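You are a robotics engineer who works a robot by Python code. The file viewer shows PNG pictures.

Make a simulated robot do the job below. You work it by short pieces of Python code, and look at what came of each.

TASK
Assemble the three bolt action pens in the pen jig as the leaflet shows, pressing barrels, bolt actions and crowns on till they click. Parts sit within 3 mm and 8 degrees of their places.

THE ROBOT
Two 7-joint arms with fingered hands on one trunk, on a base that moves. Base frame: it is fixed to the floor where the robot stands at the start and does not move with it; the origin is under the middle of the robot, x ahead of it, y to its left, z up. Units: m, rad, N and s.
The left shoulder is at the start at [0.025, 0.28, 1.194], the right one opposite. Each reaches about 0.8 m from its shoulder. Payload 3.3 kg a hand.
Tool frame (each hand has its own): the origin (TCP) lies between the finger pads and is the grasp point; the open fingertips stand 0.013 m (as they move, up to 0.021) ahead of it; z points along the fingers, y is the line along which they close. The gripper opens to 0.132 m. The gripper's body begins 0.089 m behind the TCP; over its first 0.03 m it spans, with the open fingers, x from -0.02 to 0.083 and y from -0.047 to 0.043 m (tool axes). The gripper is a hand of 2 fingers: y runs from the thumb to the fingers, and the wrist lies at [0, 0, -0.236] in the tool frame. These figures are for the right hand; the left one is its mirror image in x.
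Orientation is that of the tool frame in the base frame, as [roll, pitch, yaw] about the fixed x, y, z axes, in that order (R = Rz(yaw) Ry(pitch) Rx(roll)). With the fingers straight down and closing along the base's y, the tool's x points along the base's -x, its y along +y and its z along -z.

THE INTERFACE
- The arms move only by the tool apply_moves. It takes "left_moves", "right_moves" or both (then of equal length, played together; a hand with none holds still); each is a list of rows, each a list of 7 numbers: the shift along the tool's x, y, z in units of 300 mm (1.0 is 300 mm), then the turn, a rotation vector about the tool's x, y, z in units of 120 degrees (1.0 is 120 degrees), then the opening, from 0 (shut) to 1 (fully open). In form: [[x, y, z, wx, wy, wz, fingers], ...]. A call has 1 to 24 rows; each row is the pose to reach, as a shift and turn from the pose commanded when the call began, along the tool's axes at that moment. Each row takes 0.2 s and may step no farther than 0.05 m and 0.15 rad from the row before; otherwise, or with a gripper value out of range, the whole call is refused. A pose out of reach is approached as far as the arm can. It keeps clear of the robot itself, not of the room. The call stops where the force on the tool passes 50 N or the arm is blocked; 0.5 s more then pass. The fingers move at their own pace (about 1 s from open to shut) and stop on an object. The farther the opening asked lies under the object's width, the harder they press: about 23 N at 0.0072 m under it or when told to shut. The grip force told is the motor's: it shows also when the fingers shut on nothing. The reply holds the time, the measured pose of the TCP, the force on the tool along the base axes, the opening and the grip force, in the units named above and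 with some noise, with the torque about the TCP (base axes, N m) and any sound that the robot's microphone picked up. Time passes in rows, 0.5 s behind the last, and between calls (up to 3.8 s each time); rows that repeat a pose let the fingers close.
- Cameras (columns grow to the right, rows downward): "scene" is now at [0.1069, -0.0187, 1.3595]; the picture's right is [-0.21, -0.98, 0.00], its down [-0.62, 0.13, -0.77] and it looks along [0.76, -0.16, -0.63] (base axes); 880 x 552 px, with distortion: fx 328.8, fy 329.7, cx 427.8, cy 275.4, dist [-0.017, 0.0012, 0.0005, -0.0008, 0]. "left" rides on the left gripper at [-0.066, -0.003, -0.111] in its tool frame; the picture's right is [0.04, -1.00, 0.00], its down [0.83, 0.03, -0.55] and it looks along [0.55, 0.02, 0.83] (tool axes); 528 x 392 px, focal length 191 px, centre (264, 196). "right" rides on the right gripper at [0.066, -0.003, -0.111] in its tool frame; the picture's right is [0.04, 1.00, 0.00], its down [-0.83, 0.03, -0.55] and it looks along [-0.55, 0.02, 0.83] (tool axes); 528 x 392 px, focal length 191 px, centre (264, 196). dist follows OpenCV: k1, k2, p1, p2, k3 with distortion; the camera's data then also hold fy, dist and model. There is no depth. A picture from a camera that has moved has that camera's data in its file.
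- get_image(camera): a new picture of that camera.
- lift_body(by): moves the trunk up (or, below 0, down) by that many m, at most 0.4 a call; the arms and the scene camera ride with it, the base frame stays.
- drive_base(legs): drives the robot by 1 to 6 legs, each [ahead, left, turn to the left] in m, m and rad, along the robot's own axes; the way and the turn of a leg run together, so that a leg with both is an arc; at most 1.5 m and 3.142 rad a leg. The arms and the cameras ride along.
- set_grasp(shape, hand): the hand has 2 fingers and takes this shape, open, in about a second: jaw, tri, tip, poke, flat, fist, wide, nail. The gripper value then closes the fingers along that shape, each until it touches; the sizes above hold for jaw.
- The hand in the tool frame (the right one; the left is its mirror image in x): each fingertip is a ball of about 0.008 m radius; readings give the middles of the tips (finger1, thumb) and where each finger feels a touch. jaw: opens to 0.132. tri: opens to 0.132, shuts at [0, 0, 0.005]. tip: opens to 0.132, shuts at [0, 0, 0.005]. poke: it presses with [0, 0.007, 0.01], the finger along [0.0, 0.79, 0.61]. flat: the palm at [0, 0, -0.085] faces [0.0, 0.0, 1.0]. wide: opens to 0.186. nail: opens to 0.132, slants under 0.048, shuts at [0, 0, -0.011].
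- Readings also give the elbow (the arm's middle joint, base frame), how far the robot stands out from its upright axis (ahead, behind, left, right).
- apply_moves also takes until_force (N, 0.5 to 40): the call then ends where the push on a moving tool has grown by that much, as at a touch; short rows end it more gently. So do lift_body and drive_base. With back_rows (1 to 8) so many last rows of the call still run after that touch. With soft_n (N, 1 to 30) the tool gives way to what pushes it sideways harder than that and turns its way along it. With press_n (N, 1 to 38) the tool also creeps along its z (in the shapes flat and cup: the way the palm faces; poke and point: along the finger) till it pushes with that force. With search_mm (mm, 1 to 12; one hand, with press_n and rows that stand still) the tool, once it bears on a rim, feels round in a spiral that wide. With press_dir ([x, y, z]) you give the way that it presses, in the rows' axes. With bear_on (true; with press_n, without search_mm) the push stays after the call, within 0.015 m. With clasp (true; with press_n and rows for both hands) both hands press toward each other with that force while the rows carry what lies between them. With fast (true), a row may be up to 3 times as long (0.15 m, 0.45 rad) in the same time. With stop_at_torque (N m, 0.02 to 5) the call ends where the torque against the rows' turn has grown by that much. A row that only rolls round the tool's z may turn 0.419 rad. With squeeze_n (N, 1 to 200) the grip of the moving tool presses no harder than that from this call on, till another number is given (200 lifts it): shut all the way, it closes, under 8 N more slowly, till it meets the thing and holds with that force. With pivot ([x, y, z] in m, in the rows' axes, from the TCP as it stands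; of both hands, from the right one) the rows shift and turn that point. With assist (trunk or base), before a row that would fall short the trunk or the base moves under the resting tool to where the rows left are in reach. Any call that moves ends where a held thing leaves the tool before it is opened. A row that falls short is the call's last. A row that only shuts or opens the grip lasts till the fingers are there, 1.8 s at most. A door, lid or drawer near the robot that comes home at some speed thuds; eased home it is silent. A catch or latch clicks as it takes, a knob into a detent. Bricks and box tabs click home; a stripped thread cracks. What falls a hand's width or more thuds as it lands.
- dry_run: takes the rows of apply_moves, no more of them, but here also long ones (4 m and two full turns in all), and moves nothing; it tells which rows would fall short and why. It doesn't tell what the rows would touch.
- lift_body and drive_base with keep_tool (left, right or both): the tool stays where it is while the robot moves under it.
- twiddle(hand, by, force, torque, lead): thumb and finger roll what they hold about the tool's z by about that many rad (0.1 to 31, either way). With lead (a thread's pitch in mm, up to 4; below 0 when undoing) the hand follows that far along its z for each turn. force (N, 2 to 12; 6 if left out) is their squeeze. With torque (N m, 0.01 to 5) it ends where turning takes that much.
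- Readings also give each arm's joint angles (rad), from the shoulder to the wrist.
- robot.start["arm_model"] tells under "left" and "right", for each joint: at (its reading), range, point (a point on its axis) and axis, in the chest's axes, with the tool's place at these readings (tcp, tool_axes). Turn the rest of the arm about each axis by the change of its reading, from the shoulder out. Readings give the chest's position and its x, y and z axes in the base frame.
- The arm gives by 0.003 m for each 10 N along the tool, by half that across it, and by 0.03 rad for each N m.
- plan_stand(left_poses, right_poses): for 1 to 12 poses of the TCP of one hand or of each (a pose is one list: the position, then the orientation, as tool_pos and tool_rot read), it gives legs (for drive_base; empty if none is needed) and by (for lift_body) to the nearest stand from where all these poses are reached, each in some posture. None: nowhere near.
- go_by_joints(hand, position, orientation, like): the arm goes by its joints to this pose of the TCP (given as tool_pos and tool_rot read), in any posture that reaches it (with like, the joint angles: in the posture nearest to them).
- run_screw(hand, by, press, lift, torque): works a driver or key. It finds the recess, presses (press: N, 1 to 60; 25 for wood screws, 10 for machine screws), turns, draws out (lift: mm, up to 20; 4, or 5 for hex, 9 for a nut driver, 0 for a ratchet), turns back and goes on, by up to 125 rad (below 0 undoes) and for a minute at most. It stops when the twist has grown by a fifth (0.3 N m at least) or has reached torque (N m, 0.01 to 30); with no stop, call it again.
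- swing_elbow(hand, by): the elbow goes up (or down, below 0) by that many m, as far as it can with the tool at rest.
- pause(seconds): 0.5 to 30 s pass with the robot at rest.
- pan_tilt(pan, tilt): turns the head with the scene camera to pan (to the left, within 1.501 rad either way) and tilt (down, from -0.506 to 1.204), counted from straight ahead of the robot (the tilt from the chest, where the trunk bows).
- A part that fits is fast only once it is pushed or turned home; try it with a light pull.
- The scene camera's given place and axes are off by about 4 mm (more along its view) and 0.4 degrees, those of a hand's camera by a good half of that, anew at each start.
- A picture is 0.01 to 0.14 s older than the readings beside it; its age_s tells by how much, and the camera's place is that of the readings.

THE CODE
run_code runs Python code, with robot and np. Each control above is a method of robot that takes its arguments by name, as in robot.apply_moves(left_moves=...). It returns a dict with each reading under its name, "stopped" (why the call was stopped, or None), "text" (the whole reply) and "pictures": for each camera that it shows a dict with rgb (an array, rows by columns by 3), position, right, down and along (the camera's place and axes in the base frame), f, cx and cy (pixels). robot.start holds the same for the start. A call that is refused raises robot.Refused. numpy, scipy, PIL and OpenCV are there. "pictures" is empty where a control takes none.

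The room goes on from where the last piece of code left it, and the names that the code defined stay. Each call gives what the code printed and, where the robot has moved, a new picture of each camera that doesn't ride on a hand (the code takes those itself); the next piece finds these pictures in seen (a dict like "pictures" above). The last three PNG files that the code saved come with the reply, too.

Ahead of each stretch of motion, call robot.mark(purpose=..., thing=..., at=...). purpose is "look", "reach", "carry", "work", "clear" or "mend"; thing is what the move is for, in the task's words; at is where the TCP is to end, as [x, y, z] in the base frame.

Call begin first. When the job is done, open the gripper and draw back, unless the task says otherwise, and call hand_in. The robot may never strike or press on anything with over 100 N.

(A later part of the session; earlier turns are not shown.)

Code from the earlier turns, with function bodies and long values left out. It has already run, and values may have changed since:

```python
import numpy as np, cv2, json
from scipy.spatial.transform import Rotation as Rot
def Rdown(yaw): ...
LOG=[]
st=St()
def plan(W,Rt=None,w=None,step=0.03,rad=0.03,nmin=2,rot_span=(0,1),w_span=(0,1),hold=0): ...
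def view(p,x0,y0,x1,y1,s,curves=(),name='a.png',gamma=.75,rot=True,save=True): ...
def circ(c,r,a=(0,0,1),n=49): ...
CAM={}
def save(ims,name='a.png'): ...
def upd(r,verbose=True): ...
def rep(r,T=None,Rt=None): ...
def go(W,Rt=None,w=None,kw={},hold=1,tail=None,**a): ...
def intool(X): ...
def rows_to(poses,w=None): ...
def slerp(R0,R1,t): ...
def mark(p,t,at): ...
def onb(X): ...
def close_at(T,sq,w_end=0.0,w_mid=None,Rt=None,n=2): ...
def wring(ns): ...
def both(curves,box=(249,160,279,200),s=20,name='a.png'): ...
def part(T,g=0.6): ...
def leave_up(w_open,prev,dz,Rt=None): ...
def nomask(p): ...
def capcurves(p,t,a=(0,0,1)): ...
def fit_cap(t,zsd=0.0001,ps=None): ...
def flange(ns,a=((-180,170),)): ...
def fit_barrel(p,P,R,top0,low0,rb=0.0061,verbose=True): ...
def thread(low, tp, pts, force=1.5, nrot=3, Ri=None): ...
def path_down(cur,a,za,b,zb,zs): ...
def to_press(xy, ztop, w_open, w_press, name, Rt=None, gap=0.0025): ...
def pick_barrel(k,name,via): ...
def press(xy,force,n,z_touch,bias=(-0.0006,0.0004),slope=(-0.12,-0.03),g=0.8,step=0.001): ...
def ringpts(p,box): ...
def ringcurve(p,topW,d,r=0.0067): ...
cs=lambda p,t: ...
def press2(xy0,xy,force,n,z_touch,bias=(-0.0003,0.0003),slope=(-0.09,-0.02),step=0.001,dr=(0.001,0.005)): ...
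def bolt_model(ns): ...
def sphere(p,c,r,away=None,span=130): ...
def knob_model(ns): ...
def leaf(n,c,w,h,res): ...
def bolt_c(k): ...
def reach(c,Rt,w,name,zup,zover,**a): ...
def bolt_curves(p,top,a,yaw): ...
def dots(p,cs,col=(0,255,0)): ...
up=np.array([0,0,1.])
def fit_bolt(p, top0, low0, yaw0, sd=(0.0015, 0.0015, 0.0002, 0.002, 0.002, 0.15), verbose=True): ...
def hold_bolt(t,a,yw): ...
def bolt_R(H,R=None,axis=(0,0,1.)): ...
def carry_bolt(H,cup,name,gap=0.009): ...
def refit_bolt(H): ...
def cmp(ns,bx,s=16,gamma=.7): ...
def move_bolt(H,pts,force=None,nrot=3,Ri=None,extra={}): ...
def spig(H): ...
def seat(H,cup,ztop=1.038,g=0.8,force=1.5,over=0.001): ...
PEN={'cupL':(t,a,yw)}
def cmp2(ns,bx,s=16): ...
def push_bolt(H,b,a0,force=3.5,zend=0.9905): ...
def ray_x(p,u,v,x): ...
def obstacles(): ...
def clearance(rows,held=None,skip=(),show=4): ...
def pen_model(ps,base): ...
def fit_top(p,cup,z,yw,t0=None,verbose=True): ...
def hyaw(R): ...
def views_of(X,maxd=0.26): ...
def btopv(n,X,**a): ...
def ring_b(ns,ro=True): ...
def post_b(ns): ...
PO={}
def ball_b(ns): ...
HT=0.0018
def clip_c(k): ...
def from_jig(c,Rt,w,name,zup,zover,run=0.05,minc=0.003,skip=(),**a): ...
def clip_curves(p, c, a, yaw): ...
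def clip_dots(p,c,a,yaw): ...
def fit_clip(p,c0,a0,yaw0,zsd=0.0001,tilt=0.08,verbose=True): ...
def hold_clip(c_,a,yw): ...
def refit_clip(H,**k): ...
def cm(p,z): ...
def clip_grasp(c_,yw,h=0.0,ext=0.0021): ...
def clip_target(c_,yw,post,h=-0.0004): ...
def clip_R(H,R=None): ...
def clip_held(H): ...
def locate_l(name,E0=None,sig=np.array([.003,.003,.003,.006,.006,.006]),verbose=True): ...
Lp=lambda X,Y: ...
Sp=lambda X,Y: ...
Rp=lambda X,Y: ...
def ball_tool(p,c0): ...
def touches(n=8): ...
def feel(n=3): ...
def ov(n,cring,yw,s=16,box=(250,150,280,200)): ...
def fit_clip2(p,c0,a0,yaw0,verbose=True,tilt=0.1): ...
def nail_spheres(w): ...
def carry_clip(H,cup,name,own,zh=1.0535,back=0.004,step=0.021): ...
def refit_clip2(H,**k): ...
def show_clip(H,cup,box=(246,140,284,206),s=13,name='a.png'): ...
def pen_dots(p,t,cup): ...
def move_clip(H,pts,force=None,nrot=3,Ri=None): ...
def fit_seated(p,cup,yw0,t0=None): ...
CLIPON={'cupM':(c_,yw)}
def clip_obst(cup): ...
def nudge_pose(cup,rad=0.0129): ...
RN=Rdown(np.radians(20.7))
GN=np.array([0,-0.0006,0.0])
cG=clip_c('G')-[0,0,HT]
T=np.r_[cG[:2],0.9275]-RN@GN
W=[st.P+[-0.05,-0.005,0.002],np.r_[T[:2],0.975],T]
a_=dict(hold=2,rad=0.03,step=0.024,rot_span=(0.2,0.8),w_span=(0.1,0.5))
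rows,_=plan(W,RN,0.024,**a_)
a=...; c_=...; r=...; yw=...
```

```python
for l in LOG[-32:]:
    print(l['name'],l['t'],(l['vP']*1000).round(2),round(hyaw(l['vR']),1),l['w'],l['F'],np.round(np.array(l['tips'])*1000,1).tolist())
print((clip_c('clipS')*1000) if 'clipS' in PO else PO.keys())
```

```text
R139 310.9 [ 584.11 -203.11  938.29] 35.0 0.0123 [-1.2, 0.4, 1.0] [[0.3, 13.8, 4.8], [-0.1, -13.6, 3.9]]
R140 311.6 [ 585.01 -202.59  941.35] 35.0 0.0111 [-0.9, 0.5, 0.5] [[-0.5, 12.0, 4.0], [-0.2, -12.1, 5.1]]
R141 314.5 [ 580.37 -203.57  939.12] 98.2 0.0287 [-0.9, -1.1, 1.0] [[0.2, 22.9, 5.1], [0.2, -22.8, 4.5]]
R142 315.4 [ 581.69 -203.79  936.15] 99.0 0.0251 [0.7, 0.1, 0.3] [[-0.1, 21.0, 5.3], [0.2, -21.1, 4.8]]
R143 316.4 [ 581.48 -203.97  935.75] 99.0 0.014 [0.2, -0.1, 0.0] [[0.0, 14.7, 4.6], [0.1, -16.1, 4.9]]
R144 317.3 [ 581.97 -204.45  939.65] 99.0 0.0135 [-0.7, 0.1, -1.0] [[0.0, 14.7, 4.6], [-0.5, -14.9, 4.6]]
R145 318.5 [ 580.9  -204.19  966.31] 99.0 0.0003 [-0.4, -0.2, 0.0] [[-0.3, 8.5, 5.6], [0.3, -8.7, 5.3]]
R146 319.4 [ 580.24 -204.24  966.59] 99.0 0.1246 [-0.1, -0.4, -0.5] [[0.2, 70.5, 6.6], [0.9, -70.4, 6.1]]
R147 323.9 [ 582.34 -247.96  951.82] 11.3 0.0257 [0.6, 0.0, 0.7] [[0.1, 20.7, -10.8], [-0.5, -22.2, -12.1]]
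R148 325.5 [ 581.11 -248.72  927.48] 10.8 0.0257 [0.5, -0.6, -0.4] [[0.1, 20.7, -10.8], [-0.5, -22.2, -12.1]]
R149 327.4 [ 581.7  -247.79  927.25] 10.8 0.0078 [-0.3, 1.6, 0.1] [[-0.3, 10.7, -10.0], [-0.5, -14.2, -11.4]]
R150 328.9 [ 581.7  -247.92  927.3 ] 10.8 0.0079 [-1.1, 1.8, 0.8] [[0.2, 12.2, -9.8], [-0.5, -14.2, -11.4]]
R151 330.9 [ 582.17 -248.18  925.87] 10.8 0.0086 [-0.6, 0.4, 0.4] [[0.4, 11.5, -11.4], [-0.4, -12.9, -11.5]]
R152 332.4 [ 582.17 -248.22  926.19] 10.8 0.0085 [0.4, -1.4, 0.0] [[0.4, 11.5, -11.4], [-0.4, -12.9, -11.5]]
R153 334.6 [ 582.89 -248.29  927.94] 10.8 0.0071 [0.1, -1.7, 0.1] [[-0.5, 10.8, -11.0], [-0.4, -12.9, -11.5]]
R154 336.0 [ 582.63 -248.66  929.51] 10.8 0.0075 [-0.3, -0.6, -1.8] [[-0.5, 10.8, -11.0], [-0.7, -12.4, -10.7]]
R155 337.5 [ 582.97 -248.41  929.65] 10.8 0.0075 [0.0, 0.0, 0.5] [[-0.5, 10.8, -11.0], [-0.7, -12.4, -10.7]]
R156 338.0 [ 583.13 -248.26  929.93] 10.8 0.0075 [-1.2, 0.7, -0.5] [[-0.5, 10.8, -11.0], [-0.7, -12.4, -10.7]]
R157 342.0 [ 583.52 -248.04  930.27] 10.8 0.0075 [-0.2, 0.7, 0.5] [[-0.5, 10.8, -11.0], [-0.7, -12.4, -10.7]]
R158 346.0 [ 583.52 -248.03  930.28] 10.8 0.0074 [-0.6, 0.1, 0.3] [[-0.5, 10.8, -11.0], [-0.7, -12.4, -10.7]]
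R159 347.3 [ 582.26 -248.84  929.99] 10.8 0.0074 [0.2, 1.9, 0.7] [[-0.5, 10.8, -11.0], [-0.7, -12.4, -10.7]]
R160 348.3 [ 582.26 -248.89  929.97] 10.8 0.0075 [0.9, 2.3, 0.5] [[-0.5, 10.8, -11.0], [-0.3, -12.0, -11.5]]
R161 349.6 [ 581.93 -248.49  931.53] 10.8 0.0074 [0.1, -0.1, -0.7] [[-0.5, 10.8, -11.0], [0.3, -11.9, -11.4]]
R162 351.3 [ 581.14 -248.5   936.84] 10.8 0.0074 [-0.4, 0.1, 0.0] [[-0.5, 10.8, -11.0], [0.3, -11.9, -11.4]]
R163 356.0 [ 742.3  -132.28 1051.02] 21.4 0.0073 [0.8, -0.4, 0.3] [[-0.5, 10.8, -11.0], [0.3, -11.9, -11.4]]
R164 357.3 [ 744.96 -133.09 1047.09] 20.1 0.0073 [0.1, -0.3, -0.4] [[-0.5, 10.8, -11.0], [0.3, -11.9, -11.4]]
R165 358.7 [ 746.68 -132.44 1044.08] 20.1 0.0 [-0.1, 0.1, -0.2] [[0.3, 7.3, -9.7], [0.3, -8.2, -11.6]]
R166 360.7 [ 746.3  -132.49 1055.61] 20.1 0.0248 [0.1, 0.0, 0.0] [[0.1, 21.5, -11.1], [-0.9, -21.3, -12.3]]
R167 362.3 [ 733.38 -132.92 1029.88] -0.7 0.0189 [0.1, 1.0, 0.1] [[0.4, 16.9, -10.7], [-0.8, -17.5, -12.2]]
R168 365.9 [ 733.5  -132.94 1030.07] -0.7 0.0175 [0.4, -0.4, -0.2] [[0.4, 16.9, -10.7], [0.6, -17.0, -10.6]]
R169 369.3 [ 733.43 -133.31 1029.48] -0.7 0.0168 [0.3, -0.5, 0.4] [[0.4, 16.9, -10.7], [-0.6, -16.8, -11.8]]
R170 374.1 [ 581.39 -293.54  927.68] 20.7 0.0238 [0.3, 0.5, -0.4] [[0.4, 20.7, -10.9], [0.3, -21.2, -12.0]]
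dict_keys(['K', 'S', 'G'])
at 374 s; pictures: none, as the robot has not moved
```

```python
T=np.r_[(c_-st.R@GN)[:2],0.9264]; T=part(T,0.8); print(T*1000)
mark('reach','gold clip',T)
r=close_at(T,1.5,0.0,n=2)
print(intool(c_)*1000)
both(dots(st.p,[circ(c_,0.0064),circ(c_,0.003)]),box=(240,150,290,206),s=12)
```

```text
[ 580.6436 -293.922   926.4   ]
R171 landmarks 13 rms px 0.187 d [ 0.56  1.17  1.05  0.92 -2.17  0.99]
R171 t=375.7 lm=13 P=[ 580.22 -293.64  926.26] err=[-0.42  0.28 -0.14] rerr=[0.2 0.5 0.2]
   read-vis=[-1.  -1.6 -1.2] F=[0.1, 1.4, 0.5] w=0.0089 g=2.0 tips=[[0.0, 0.0114, -0.0103], [0.0007, -0.0145, -0.0118]]
   right_mean force [-0.22, 0.66, 0.33]
   right_touch [[0.0023, 0.0062, -0.0038], [-0.0016, -0.0081, -0.0049]]
[-0.0825 -1.0408 -5.5654]
at 376 s; pictures: scene, a.png
```

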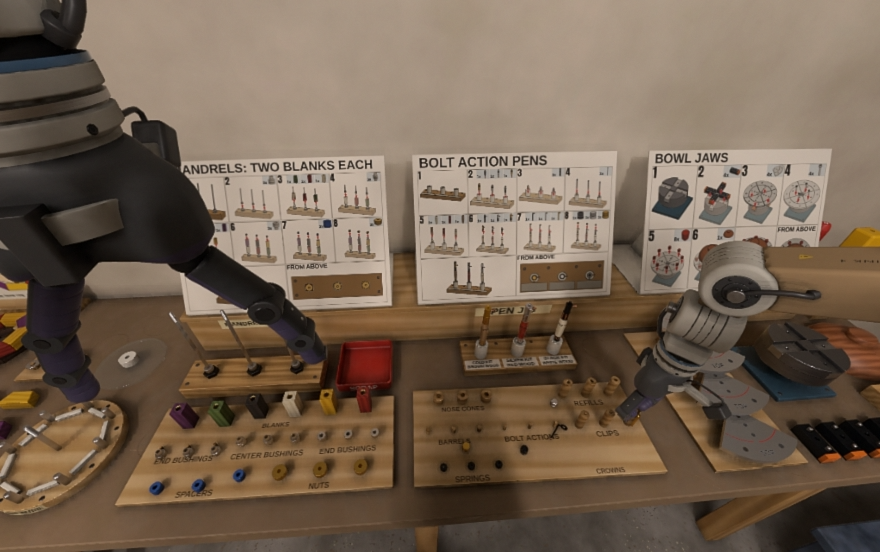

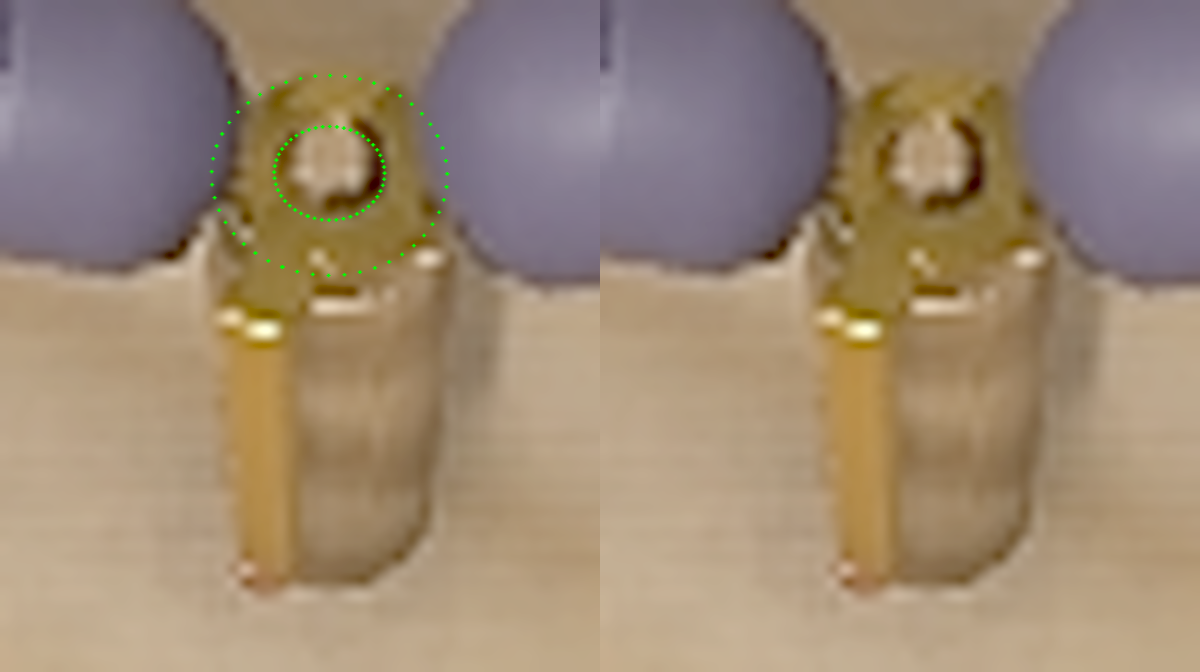

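```python
P0_=st.P.copy(); sh=st.R@np.array([0,-0.0004,0])
poses=[(P0_+sh*min(1,(i+1)/3)+[0,0,0.00027*(i+1)],st.R) for i in range(9)]
mark('reach','gold clip',poses[-1][0])
r=robot.apply_moves(right_moves=rows_to(poses,0.0),squeeze_n=2); upd(r); rep(r,poses[-1][0]); print(r['stopped'])
print(intool(c_)*1000)
both(dots(st.p,[circ(c_,0.0064),circ(c_,0.003)]),box=(240,150,290,206),s=12)
```

```text
R172 landmarks 13 rms px 0.216 d [ 0.38  1.05  0.24  1.93 -0.5   2.27]
R172 t=377.5 lm=13 P=[ 580.22 -293.41  928.4 ] err=[-0.14  0.6  -0.29]
   read-vis=[-1.  -2.1 -1.7] F=[-0.2, 2.2, -0.6] w=0.0071 g=2.3 tips=[[0.0004, 0.0108, -0.0109], [-0.0001, -0.0126, -0.0114]]
   right_touch [[0.0022, 0.0059, -0.0027], None]
   stopped in row 7 (right hand): the held thing left the tool; the commanded pose is now the measured one
stopped in row 7 (right hand): the held thing left the tool; the commanded pose is now the measured one
[-0.004  -1.2541 -3.4254]
at 378 s; pictures: scene, a.png
```

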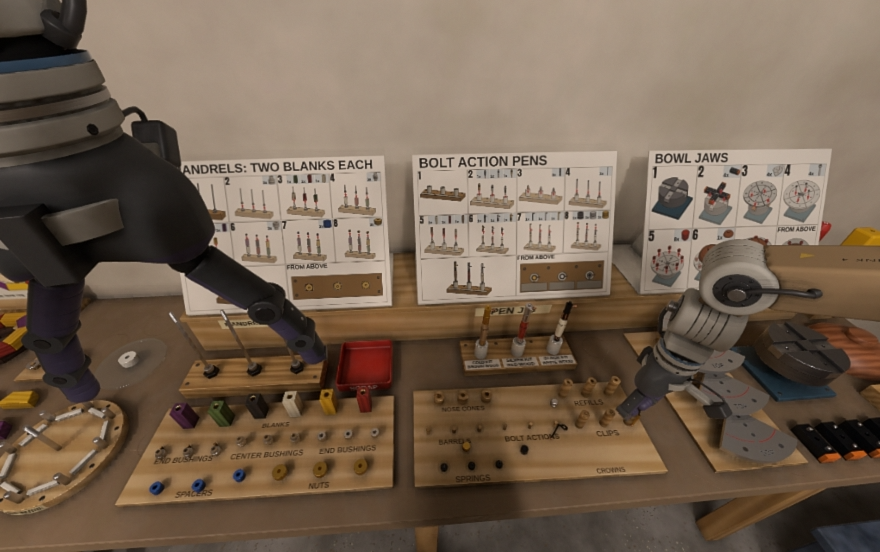

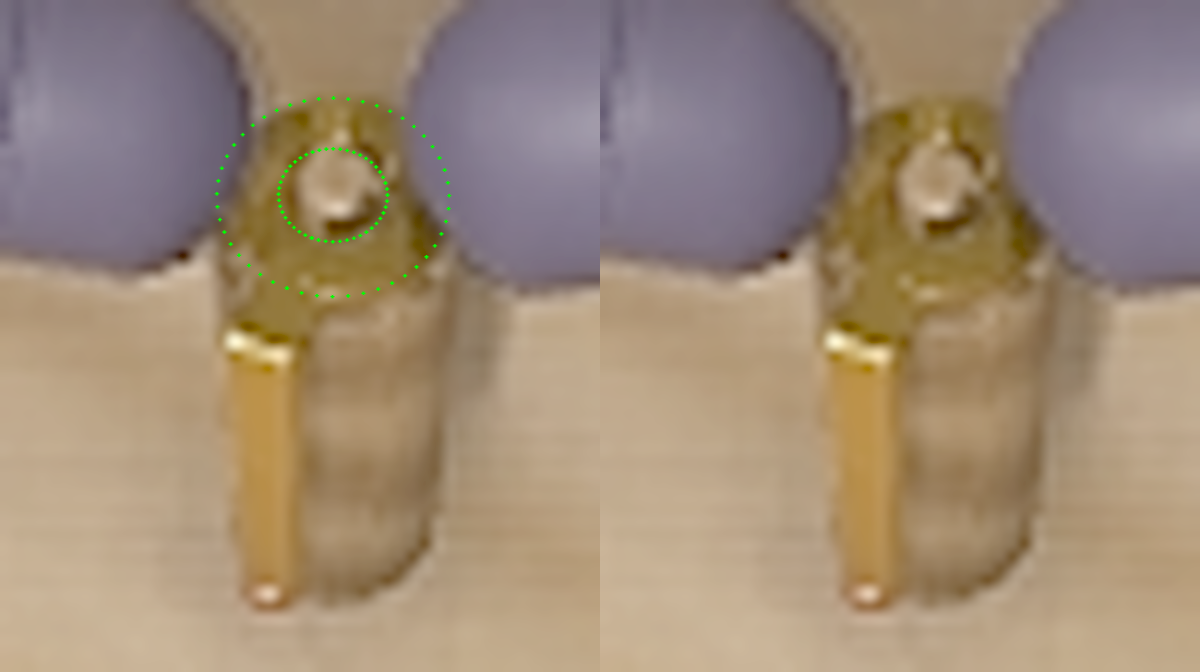

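```python
P0_=st.P.copy(); sh=st.R@np.array([0,0.0002,0])
poses=[(P0_+sh-[0,0,d],st.R) for d in (0.0004,0.0008,0.0008,0.0008,0.0008)]
mark('reach','gold clip',poses[-1][0])
r=robot.apply_moves(right_moves=rows_to(poses,0.0),squeeze_n=4); upd(r); rep(r,poses[-1][0]); print(r['stopped'])
print(intool(c_)*1000)
both(dots(st.p,[circ(c_,0.0064),circ(c_,0.003)]),box=(240,150,290,206),s=12)
```

```text
R173 landmarks 13 rms px 0.211 d [ 0.48  1.02  0.23  1.85 -0.79  2.11]
R173 t=379.0 lm=13 P=[ 579.78 -293.26  928.04] err=[-0.37 -0.03  0.44]
   read-vis=[-0.9 -2.2 -1.7] F=[1.2, -0.4, 0.6] w=0.0065 g=4.0 tips=[[-0.0006, 0.0099, -0.0106], [-0.0001, -0.0126, -0.0114]]
   right_mean force [0.1, -0.57, 0.76]
   right_touch [[0.0001, 0.0038, -0.0043], [0.0001, -0.0077, -0.0046]]
None
[-0.3566 -1.5567 -3.7887]
at 379 s; pictures: scene, a.png
```

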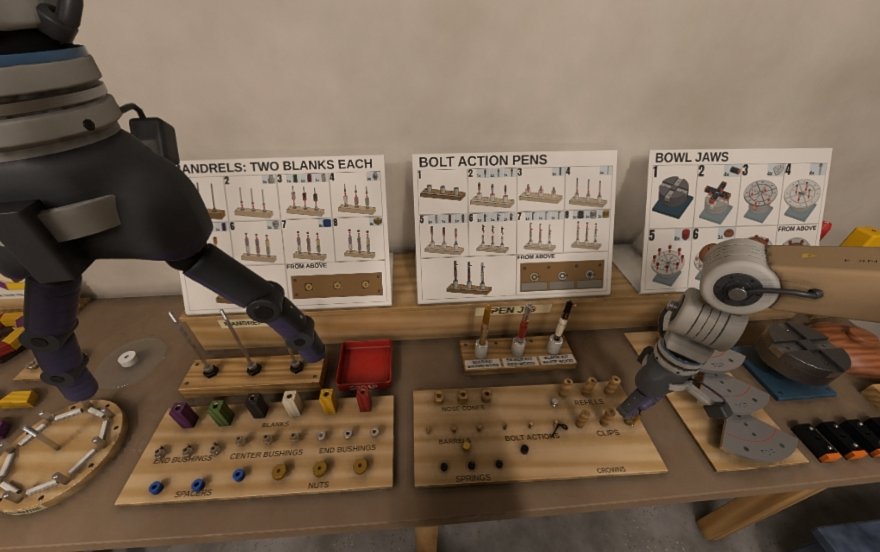

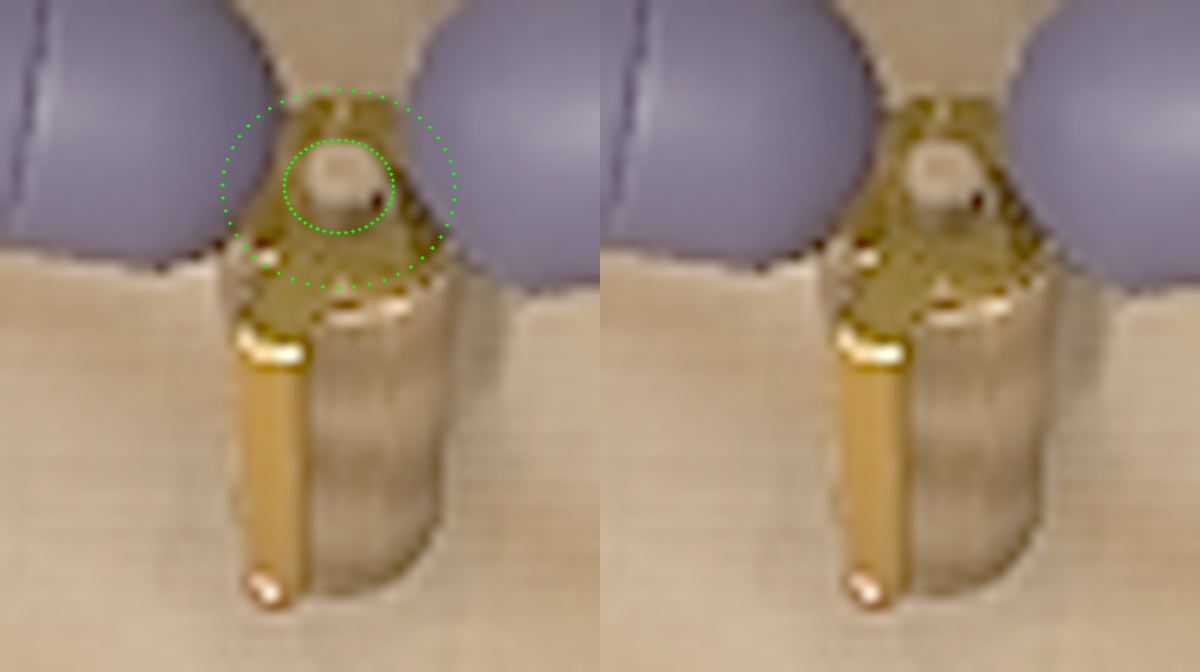

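```python
P0_=st.P.copy(); sh=st.R@np.array([0,-0.0002,0])
poses=[(P0_+sh+[0,0,d],st.R) for d in (0.001,0.0025,0.0045,0.007,0.007)]
mark('carry','gold clip',poses[-1][0])
r=robot.apply_moves(right_moves=rows_to(poses,0.0)); upd(r); rep(r,poses[-1][0]); print(r['stopped'])
c1=st.P+st.R@np.array([0,-0.001,-0.004])
c1,a1,yw1=fit_clip2(st.p,c1,np.array([0,0,1.]),0.0)
both(clip_dots(st.p,c1,a1,yw1),box=(240,150,290,216),s=12)
```

```text
R174 landmarks 11 rms px 0.201 d [ 0.73  1.33 -0.7   1.07 -1.71 -0.2 ]
R174 t=380.1 lm=11 P=[ 579.71 -292.97  935.11] err=[-0.15  0.48  0.07]
   read-vis=[-0.4 -2.3 -1.4] F=[0.4, -0.2, -0.4] w=0.0065 g=4.2 tips=[[-0.0006, 0.0099, -0.0106], [0.0002, -0.0125, -0.0109]]
   right_touch [[0.0003, 0.0042, -0.004], [0.0, -0.0079, -0.0039]]
None
clip [ 580.11 -294.62  939.11] lean deg [ 0.3 -0.3] yaw -0.9 in tool [ 0.21 -1.7  -4.  ] axis [-0.002 -0.008 -1.   ]
at 380 s; pictures: scene, a.png
```

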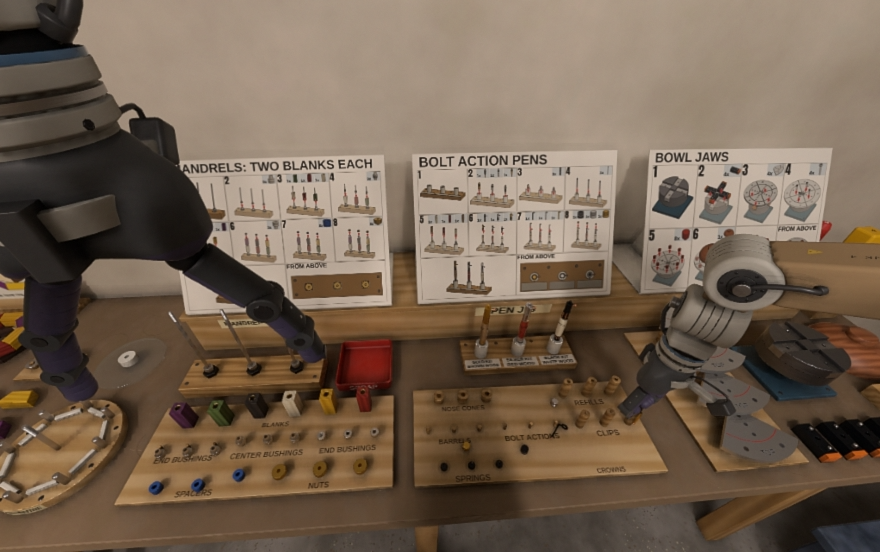

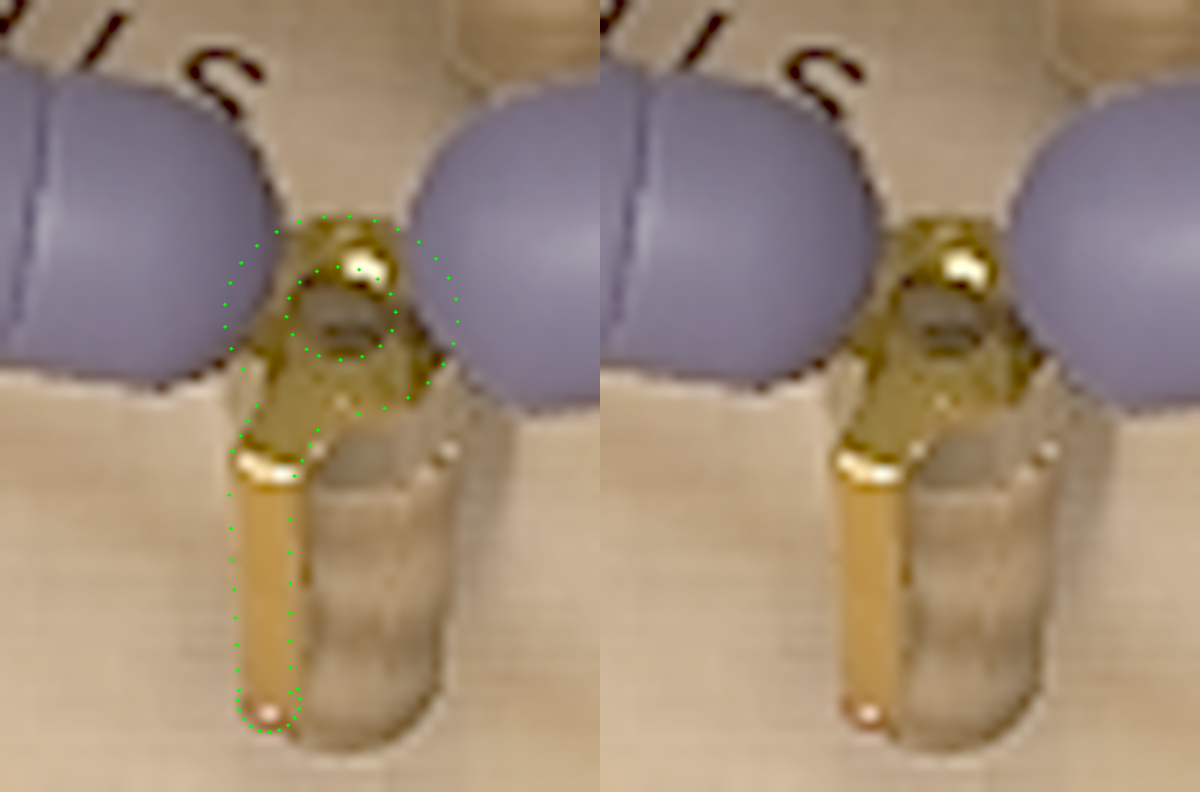

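```python
H=hold_clip(c1,a1,np.radians(-0.5))
print(list(obstacles().keys()))
r=carry_clip(H,'cupL','gold clip','clipG',back=0.003)
H2=refit_clip2(H)
show_clip(H2,'cupL',box=(244,140,286,210),s=12)
```

```text
['cupL', 'cupLtop', 'cupLhandle', 'cupM', 'cupMtop', 'cupMhandle', 'cupR', 'cupRtop', 'cupRhandle', 'ref1', 'ref2', 'ref3', 'noseS', 'noseG', 'noseK', 'clipK', 'clipS', 'clipG', 'cupMclip']
25 rows
clearance mm [('cupL', np.float64(2.9), 22), ('cupLtop', np.float64(5.6), 22), ('cupLhandle', np.float64(8.4), 22), ('clipS', np.float64(12.4), 0)]
Traceback (most recent call last):
  File "code208", line 3, in <module>
    r=carry_clip(H,'cupL','gold clip','clipG',back=0.003)
  File "code189", line 23, in carry_clip
    mark('carry',name,T+[back,0,1.0402-zh]); return go(W,Rt,**a)
                                                    ~~^^^^^^^^^^
  File "code19", line 24, in go
    assert len(rows)<=24,len(rows)
           ^^^^^^^^^^^^^
AssertionError: 25
at 380 s; pictures: none, as the robot has not moved
```

```python
r=carry_clip(H,'cupL','gold clip','clipG',back=0.003,step=0.0225)
H2=refit_clip2(H)
show_clip(H2,'cupL',box=(244,140,286,210),s=12)
```

```text
24 rows
clearance mm [('cupL', np.float64(2.9), 21), ('cupLtop', np.float64(5.6), 21), ('cupLhandle', np.float64(8.4), 21), ('clipS', np.float64(12.4), 0)]
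R175 t=385.8 lm=15 P=[ 744.26  -53.53 1049.23] err=[-0.35 -1.14 -0.25] rerr=[ 3.3 -2.4  2.4]
   read-vis=[-1.  -1.8 -1.4] F=[-0.1, 0.3, -0.3] w=0.0058 g=3.6 tips=[[-0.0006, 0.0099, -0.0106], [-0.0002, -0.0133, -0.0116]]
   right_mean force [0.05, 0.04, -0.19]
   right_touch [[0.0011, 0.0052, -0.0034], [0.0, -0.0068, -0.004]]
clip [ 744.71  -55.2  1053.24] lean deg [-1.2  1.2] yaw -0.4 in tool [ 0.14 -1.74 -4.  ] axis [ 0.008  0.021 -1.   ]
at 386 s; pictures: scene, a.png
```

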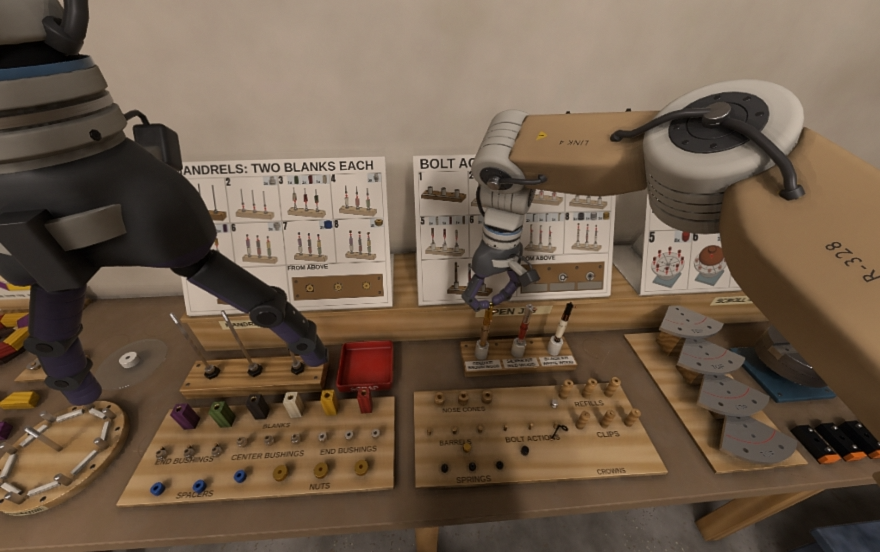

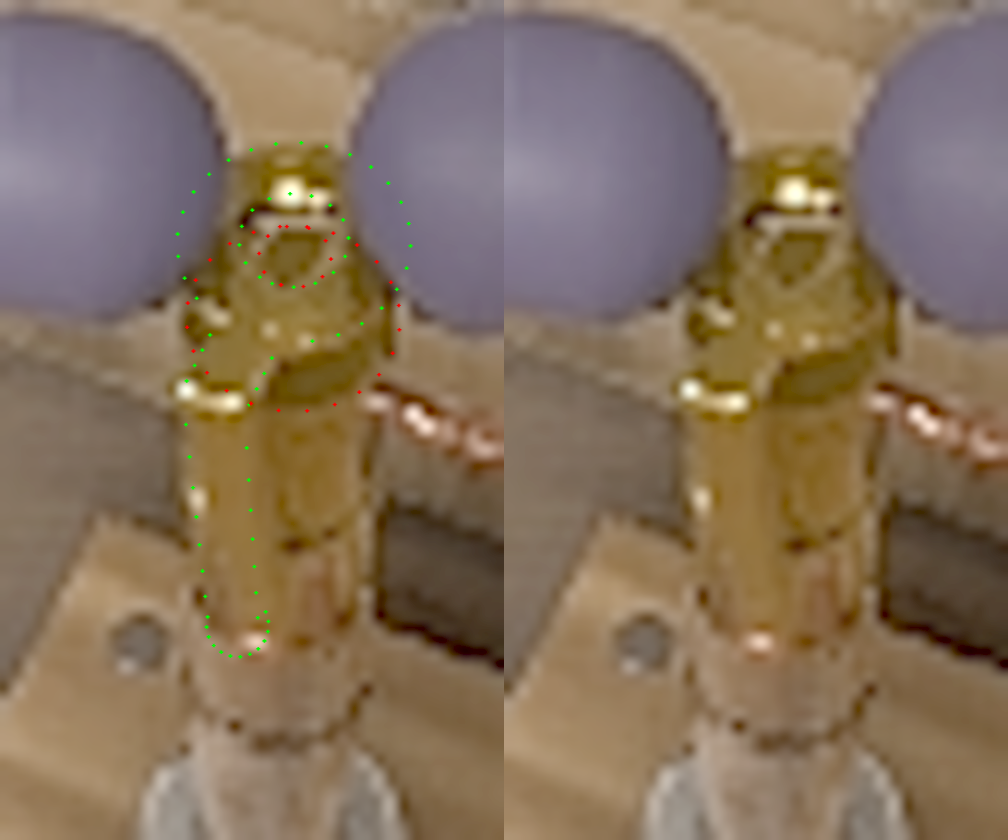

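```python
box=(246,140,284,210)
cur=clip_dots(st.p,st.P+st.R@H['t'],st.R@H['a'],np.arctan2(-(st.R@H['u'])[1],-(st.R@H['u'])[0]))
save(np.hstack([view(CAM['R174'],*box,12,cur,save=False,gamma=.55),view(st.p,*box,12,cur,save=False,gamma=.55),view(st.p,*box,12,save=False,gamma=.55)]))
print(H,H2)
```

```text
{'t': array([ 0.0002, -0.0017, -0.004 ]), 'a': array([-0.0016, -0.0081, -1.    ]), 'u': array([0.9323, 0.3616, 0.0006])} {'t': array([ 0.0001, -0.0017, -0.004 ]), 'a': array([ 0.0077,  0.0207, -0.9998]), 'u': array([ 0.9328,  0.3604, -0.0068])}
at 386 s; pictures: a.png
```

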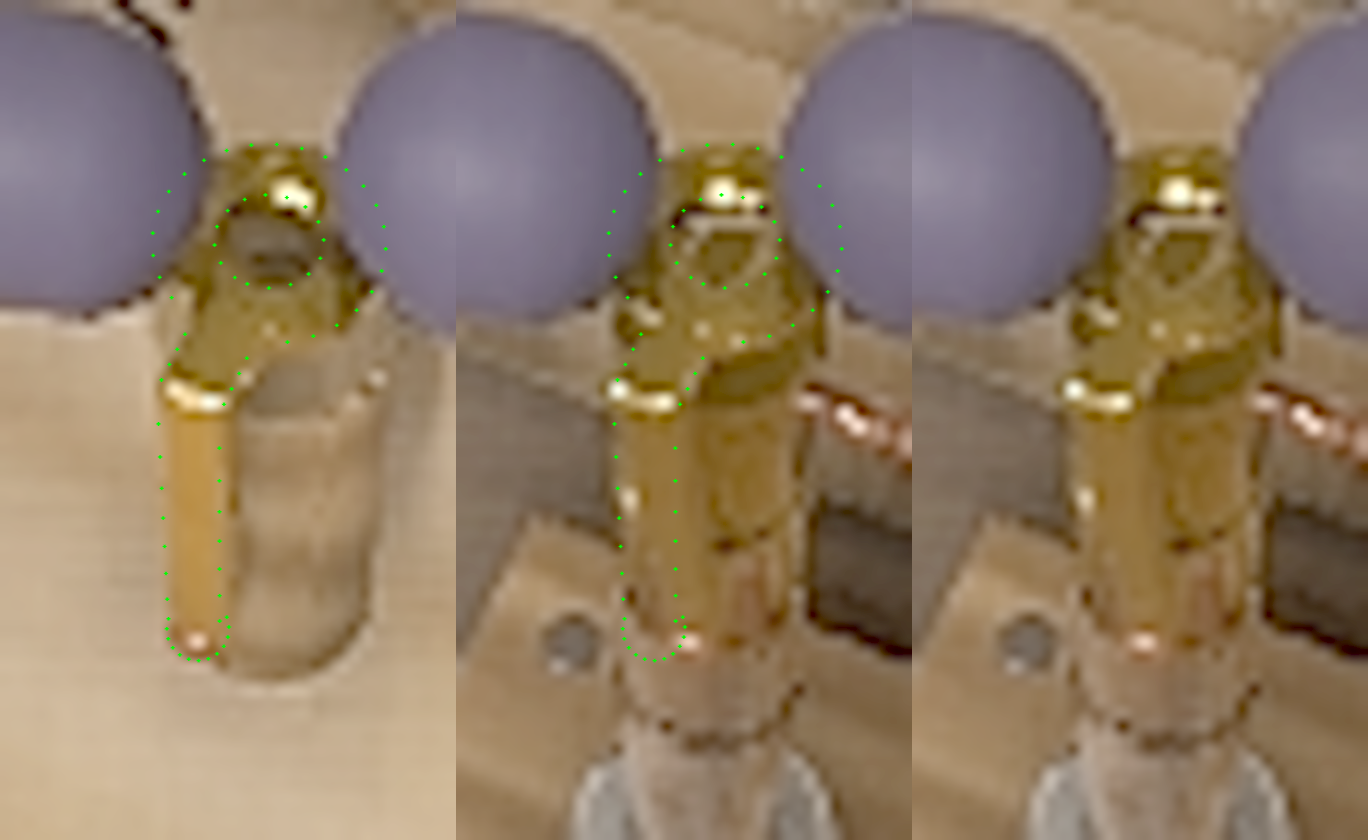

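```python
a_=np.array([0.0,0.075,-1.]); a_/=np.linalg.norm(a_)
H=dict(t=np.array([0.00015,-0.00155,-0.0039]),a=a_,u=H['u'])
Ri=Rot.from_rotvec([0,np.radians(2.0),0]).as_matrix()@clip_R(H)
Ri=slerp(st.R,Ri,0.85)
c0=st.P+st.R@H['t']; tp=PEN['cupL'][0]
X=np.r_[c0[:2]+(tp[:2]-c0[:2])*0.95,1.0492]
mark('carry','gold clip',np.r_[tp[:2],1.041]-Ri@H['t'])
r=move_clip(H,[c0+(X-c0)*0.45+[0,0,0.001],c0+(X-c0)*0.85+[0,0,0.0005],X,X],Ri=Ri,nrot=2)
print('ring',(st.P+st.R@H['t'])*1000, 'off', (st.P+st.R@H['t']-tp)*1000)
show_clip(H,'cupL',box=(244,140,286,210),s=12)
```

```text
R176 t=386.7 lm=14 P=[ 748.24  -52.47 1045.34] err=[ 1.01 -0.12 -0.09] rerr=[-6.7  1.2 -3.7]
   read-vis=[-0.6 -0.3 -1.5] F=[0.8, 0.3, -1.3] w=0.0052 g=3.9 tips=[[0.0, 0.0109, -0.0096], [-0.0002, -0.0133, -0.0116]]
   right_touch [[-0.0004, 0.004, -0.003], [0.0005, -0.0071, -0.0039]]
ring [ 748.8313  -54.1758 1049.125 ] off [ 0.843  -0.1482 10.2886]
at 387 s; pictures: scene, a.png
```

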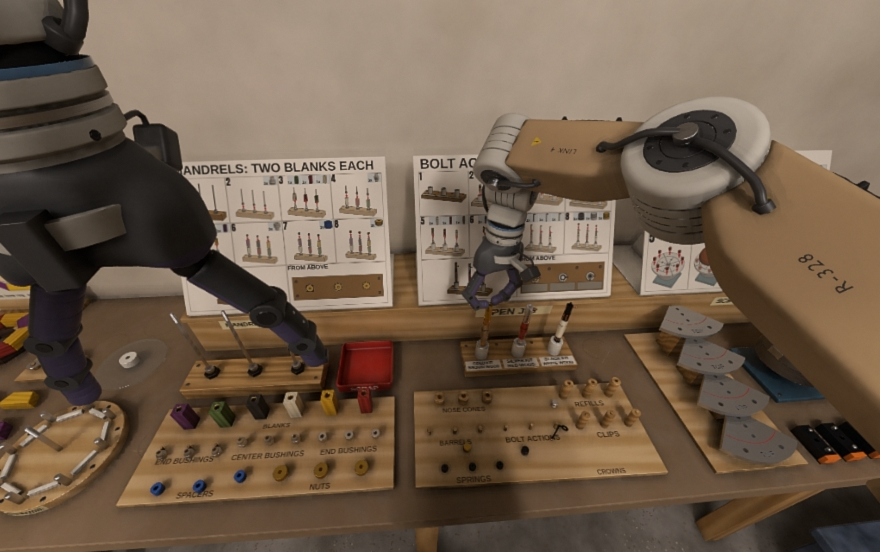

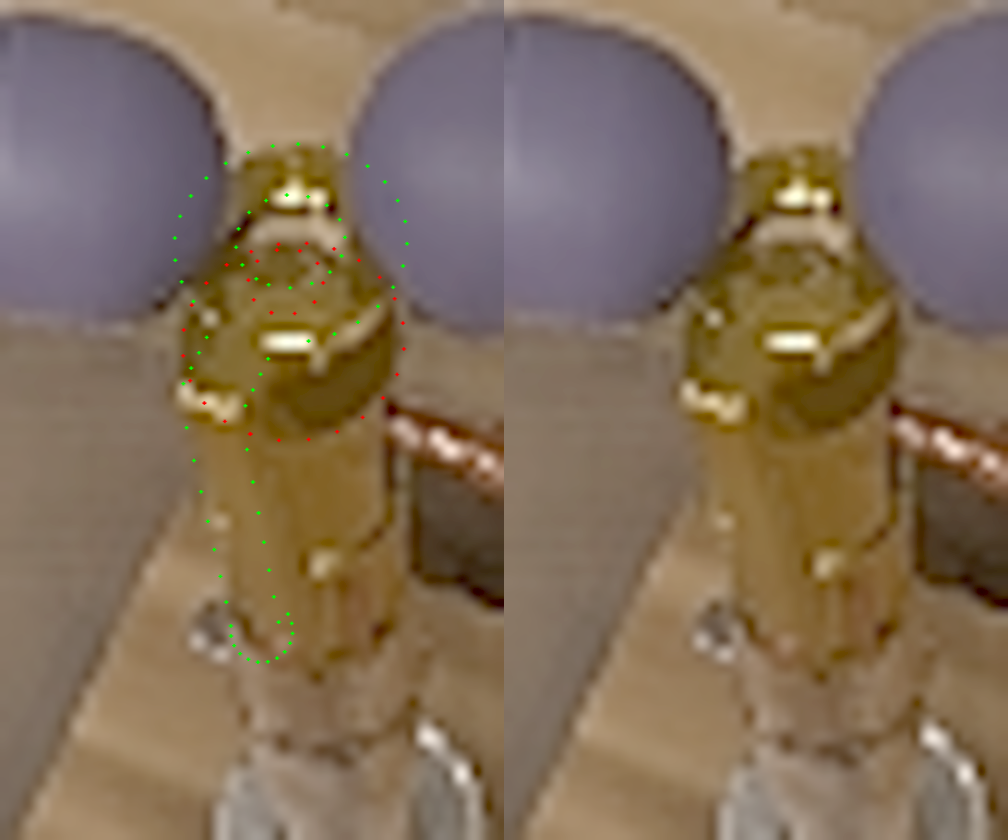

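```python
c0=st.P+st.R@H['t']; xy=c0[:2]+(tp[:2]-c0[:2])*0.85
r=move_clip(H,[np.r_[xy,z] for z in (1.0486,1.0478,1.0466,1.045,1.0432,1.0416)],Ri=st.R,force=2.5); print(r['stopped'])
print('ring',(st.P+st.R@H['t'])*1000, 'off', (st.P+st.R@H['t']-tp)*1000)
show_clip(H,'cupL',box=(244,140,286,210),s=12)
```

```text
R177 t=388.3 lm=15 P=[ 747.42  -52.14 1037.84] err=[-0.1   0.2   0.03] rerr=[-0.3 -1.4 -0.1]
   read-vis=[-0.7 -2.  -0.7] F=[-0.1, -0.5, 1.2] w=0.0048 g=3.9 tips=[[0.0005, 0.0083, -0.0108], [0.0007, -0.0131, -0.0117]]
   right_touch [[0.0001, 0.0048, -0.0023], [0.0005, -0.0078, -0.0028]]
None
ring [ 748.0057  -53.8441 1041.627 ] off [0.0174 0.1835 2.7907]
at 388 s; pictures: scene, a.png
```

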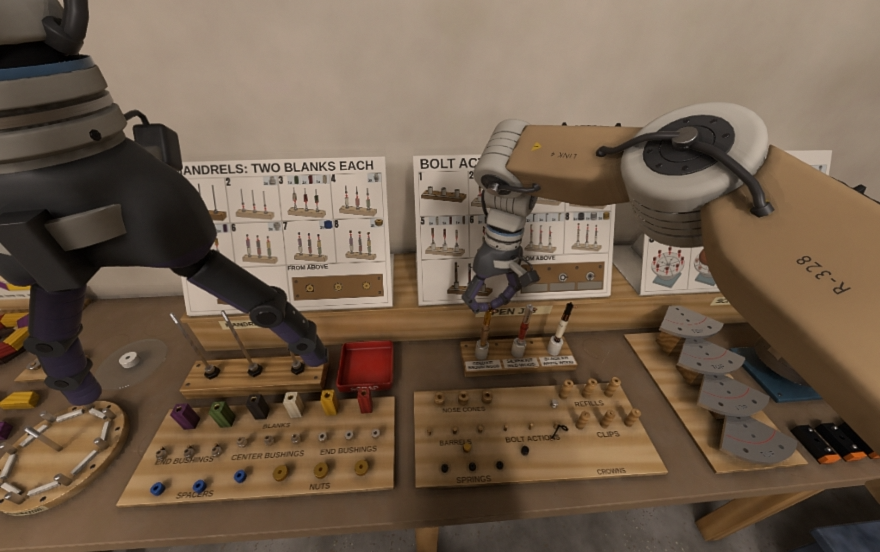

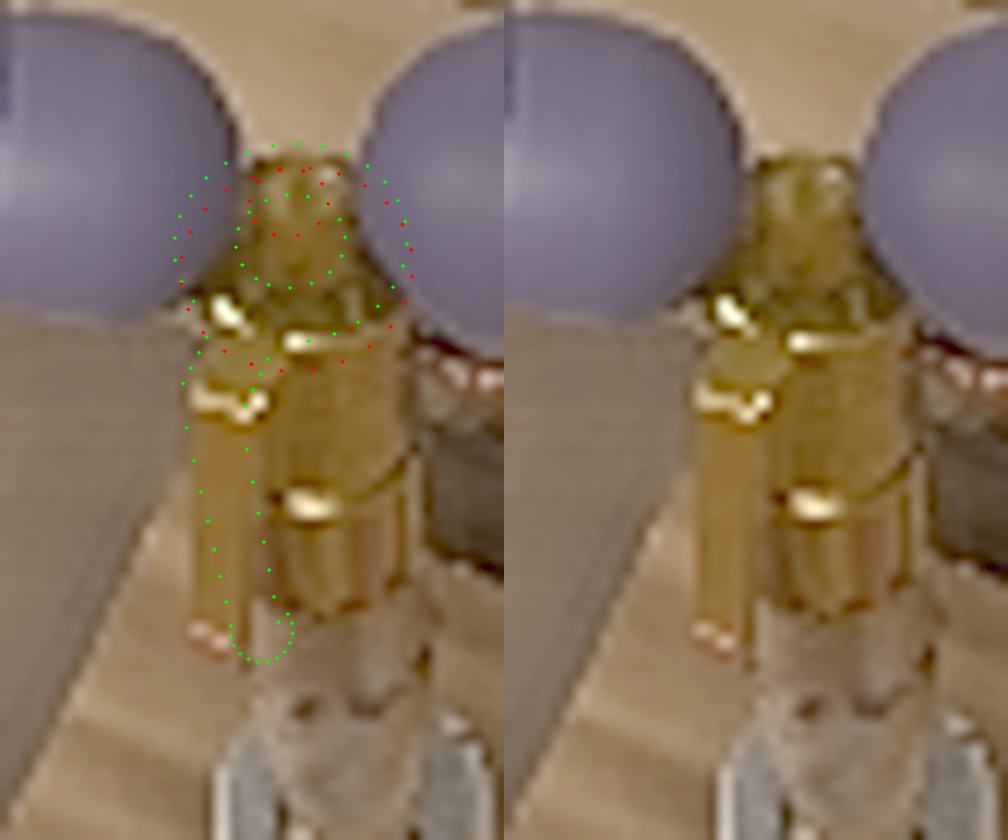

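```python
for y0 in (-0.1,0,0.1):
    c1,a1,yw1=fit_clip2(st.p,np.r_[tp[:2],1.0404],np.array([0,0,1.]),y0)
both(clip_dots(st.p,c1,a1,yw1)+dots(st.p,[circ(tp,0.0065,n=25),circ(tp+[0,0,0.007],0.0021,n=11)],(255,0,0)),box=(244,140,286,210),s=12)
```

```text
clip [ 748.28  -54.3  1040.4 ] lean deg [-0.1 -3.6] yaw -1.4 in tool [ 0.02 -2.15 -2.71] axis [ 0.052  0.009 -0.999]
clip [ 748.36  -54.26 1040.4 ] lean deg [ 1.  -0.5] yaw -0.5 in tool [-0.08 -2.14 -2.72] axis [ 0.016  0.052 -0.999]
clip [ 748.35  -54.26 1040.4 ] lean deg [1.5 2.4] yaw -0.0 in tool [-0.07 -2.14 -2.72] axis [-0.01   0.096 -0.995]
at 388 s; pictures: a.png
```

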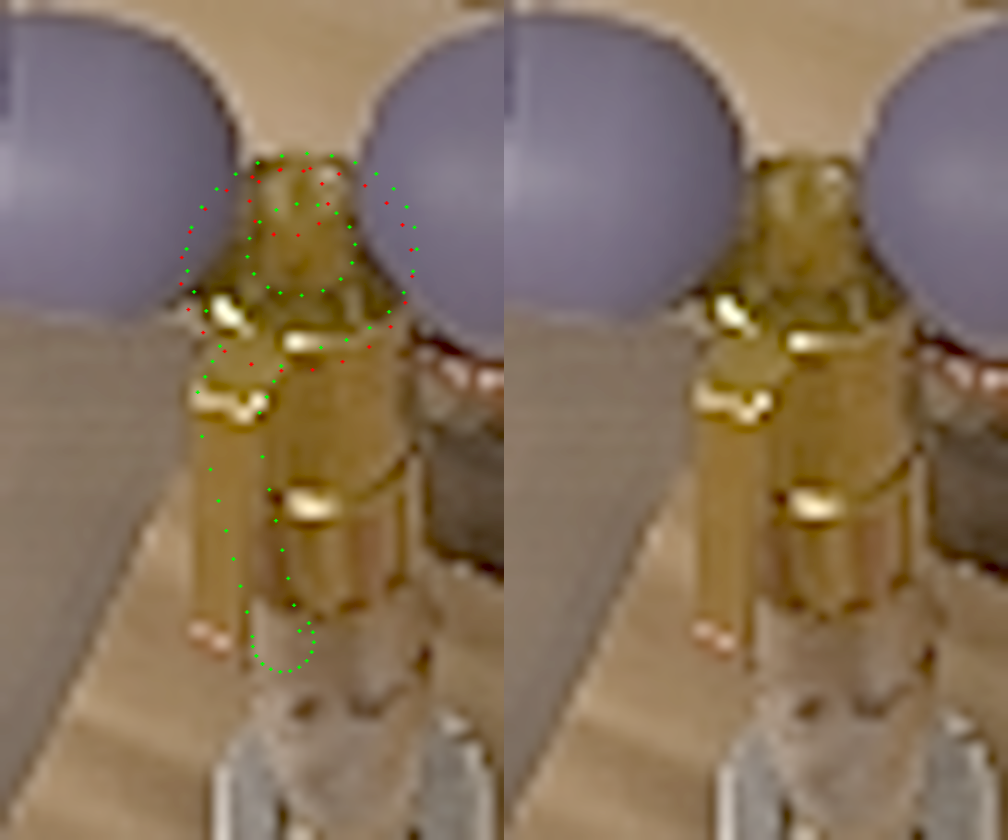

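```python
Rl=Rdown(np.radians(hyaw(st.R)))
P0_=st.P.copy(); mark('clear','gold clip',P0_+[0,0,0.014])
rows=rows_to([(P0_,st.R)],0.022)+rows_to([(P0_+[0,0,d],slerp(st.R,Rl,t)) for d,t in ((0.004,0.2),(0.009,0.6),(0.014,1))],0.022)
r=robot.apply_moves(right_moves=rows); st.w=0.022; upd(r); rep(r,P0_+[0,0,0.014],Rl)
for y0 in (-0.1,0.0,0.1): c1,a1,yw1=fit_seated(st.p,'cupL',y0)
both(clip_dots(st.p,c1,a1,yw1),box=(244,135,286,200),s=12)
```

```text
R178 t=390.4 lm=16 P=[ 747.29  -52.11 1051.55] err=[-0.13  0.02 -0.28] rerr=[3.4 2.1 1.4]
   read-vis=[ 1.1 -1.7 -1.8] F=[-0.7, -0.9, -0.2] w=0.0213 g=0.1 tips=[[-0.0002, 0.0199, -0.0107], [-0.0004, -0.0196, -0.0102]]
clip [ 749.52  -54.27 1040.2 ] lean deg [ 3.1 -1.1] yaw -1.4 in tool [-1.35 -2.84 11.34]
clip [ 749.38  -54.21 1040.21] lean deg [ 2.1 -1.5] yaw -1.1 in tool [-1.25 -2.73 11.34]
clip [ 749.35  -54.17 1040.21] lean deg [ 3.5 -0.1] yaw -0.5 in tool [-1.23 -2.69 11.33]
at 390 s; pictures: scene, a.png
```

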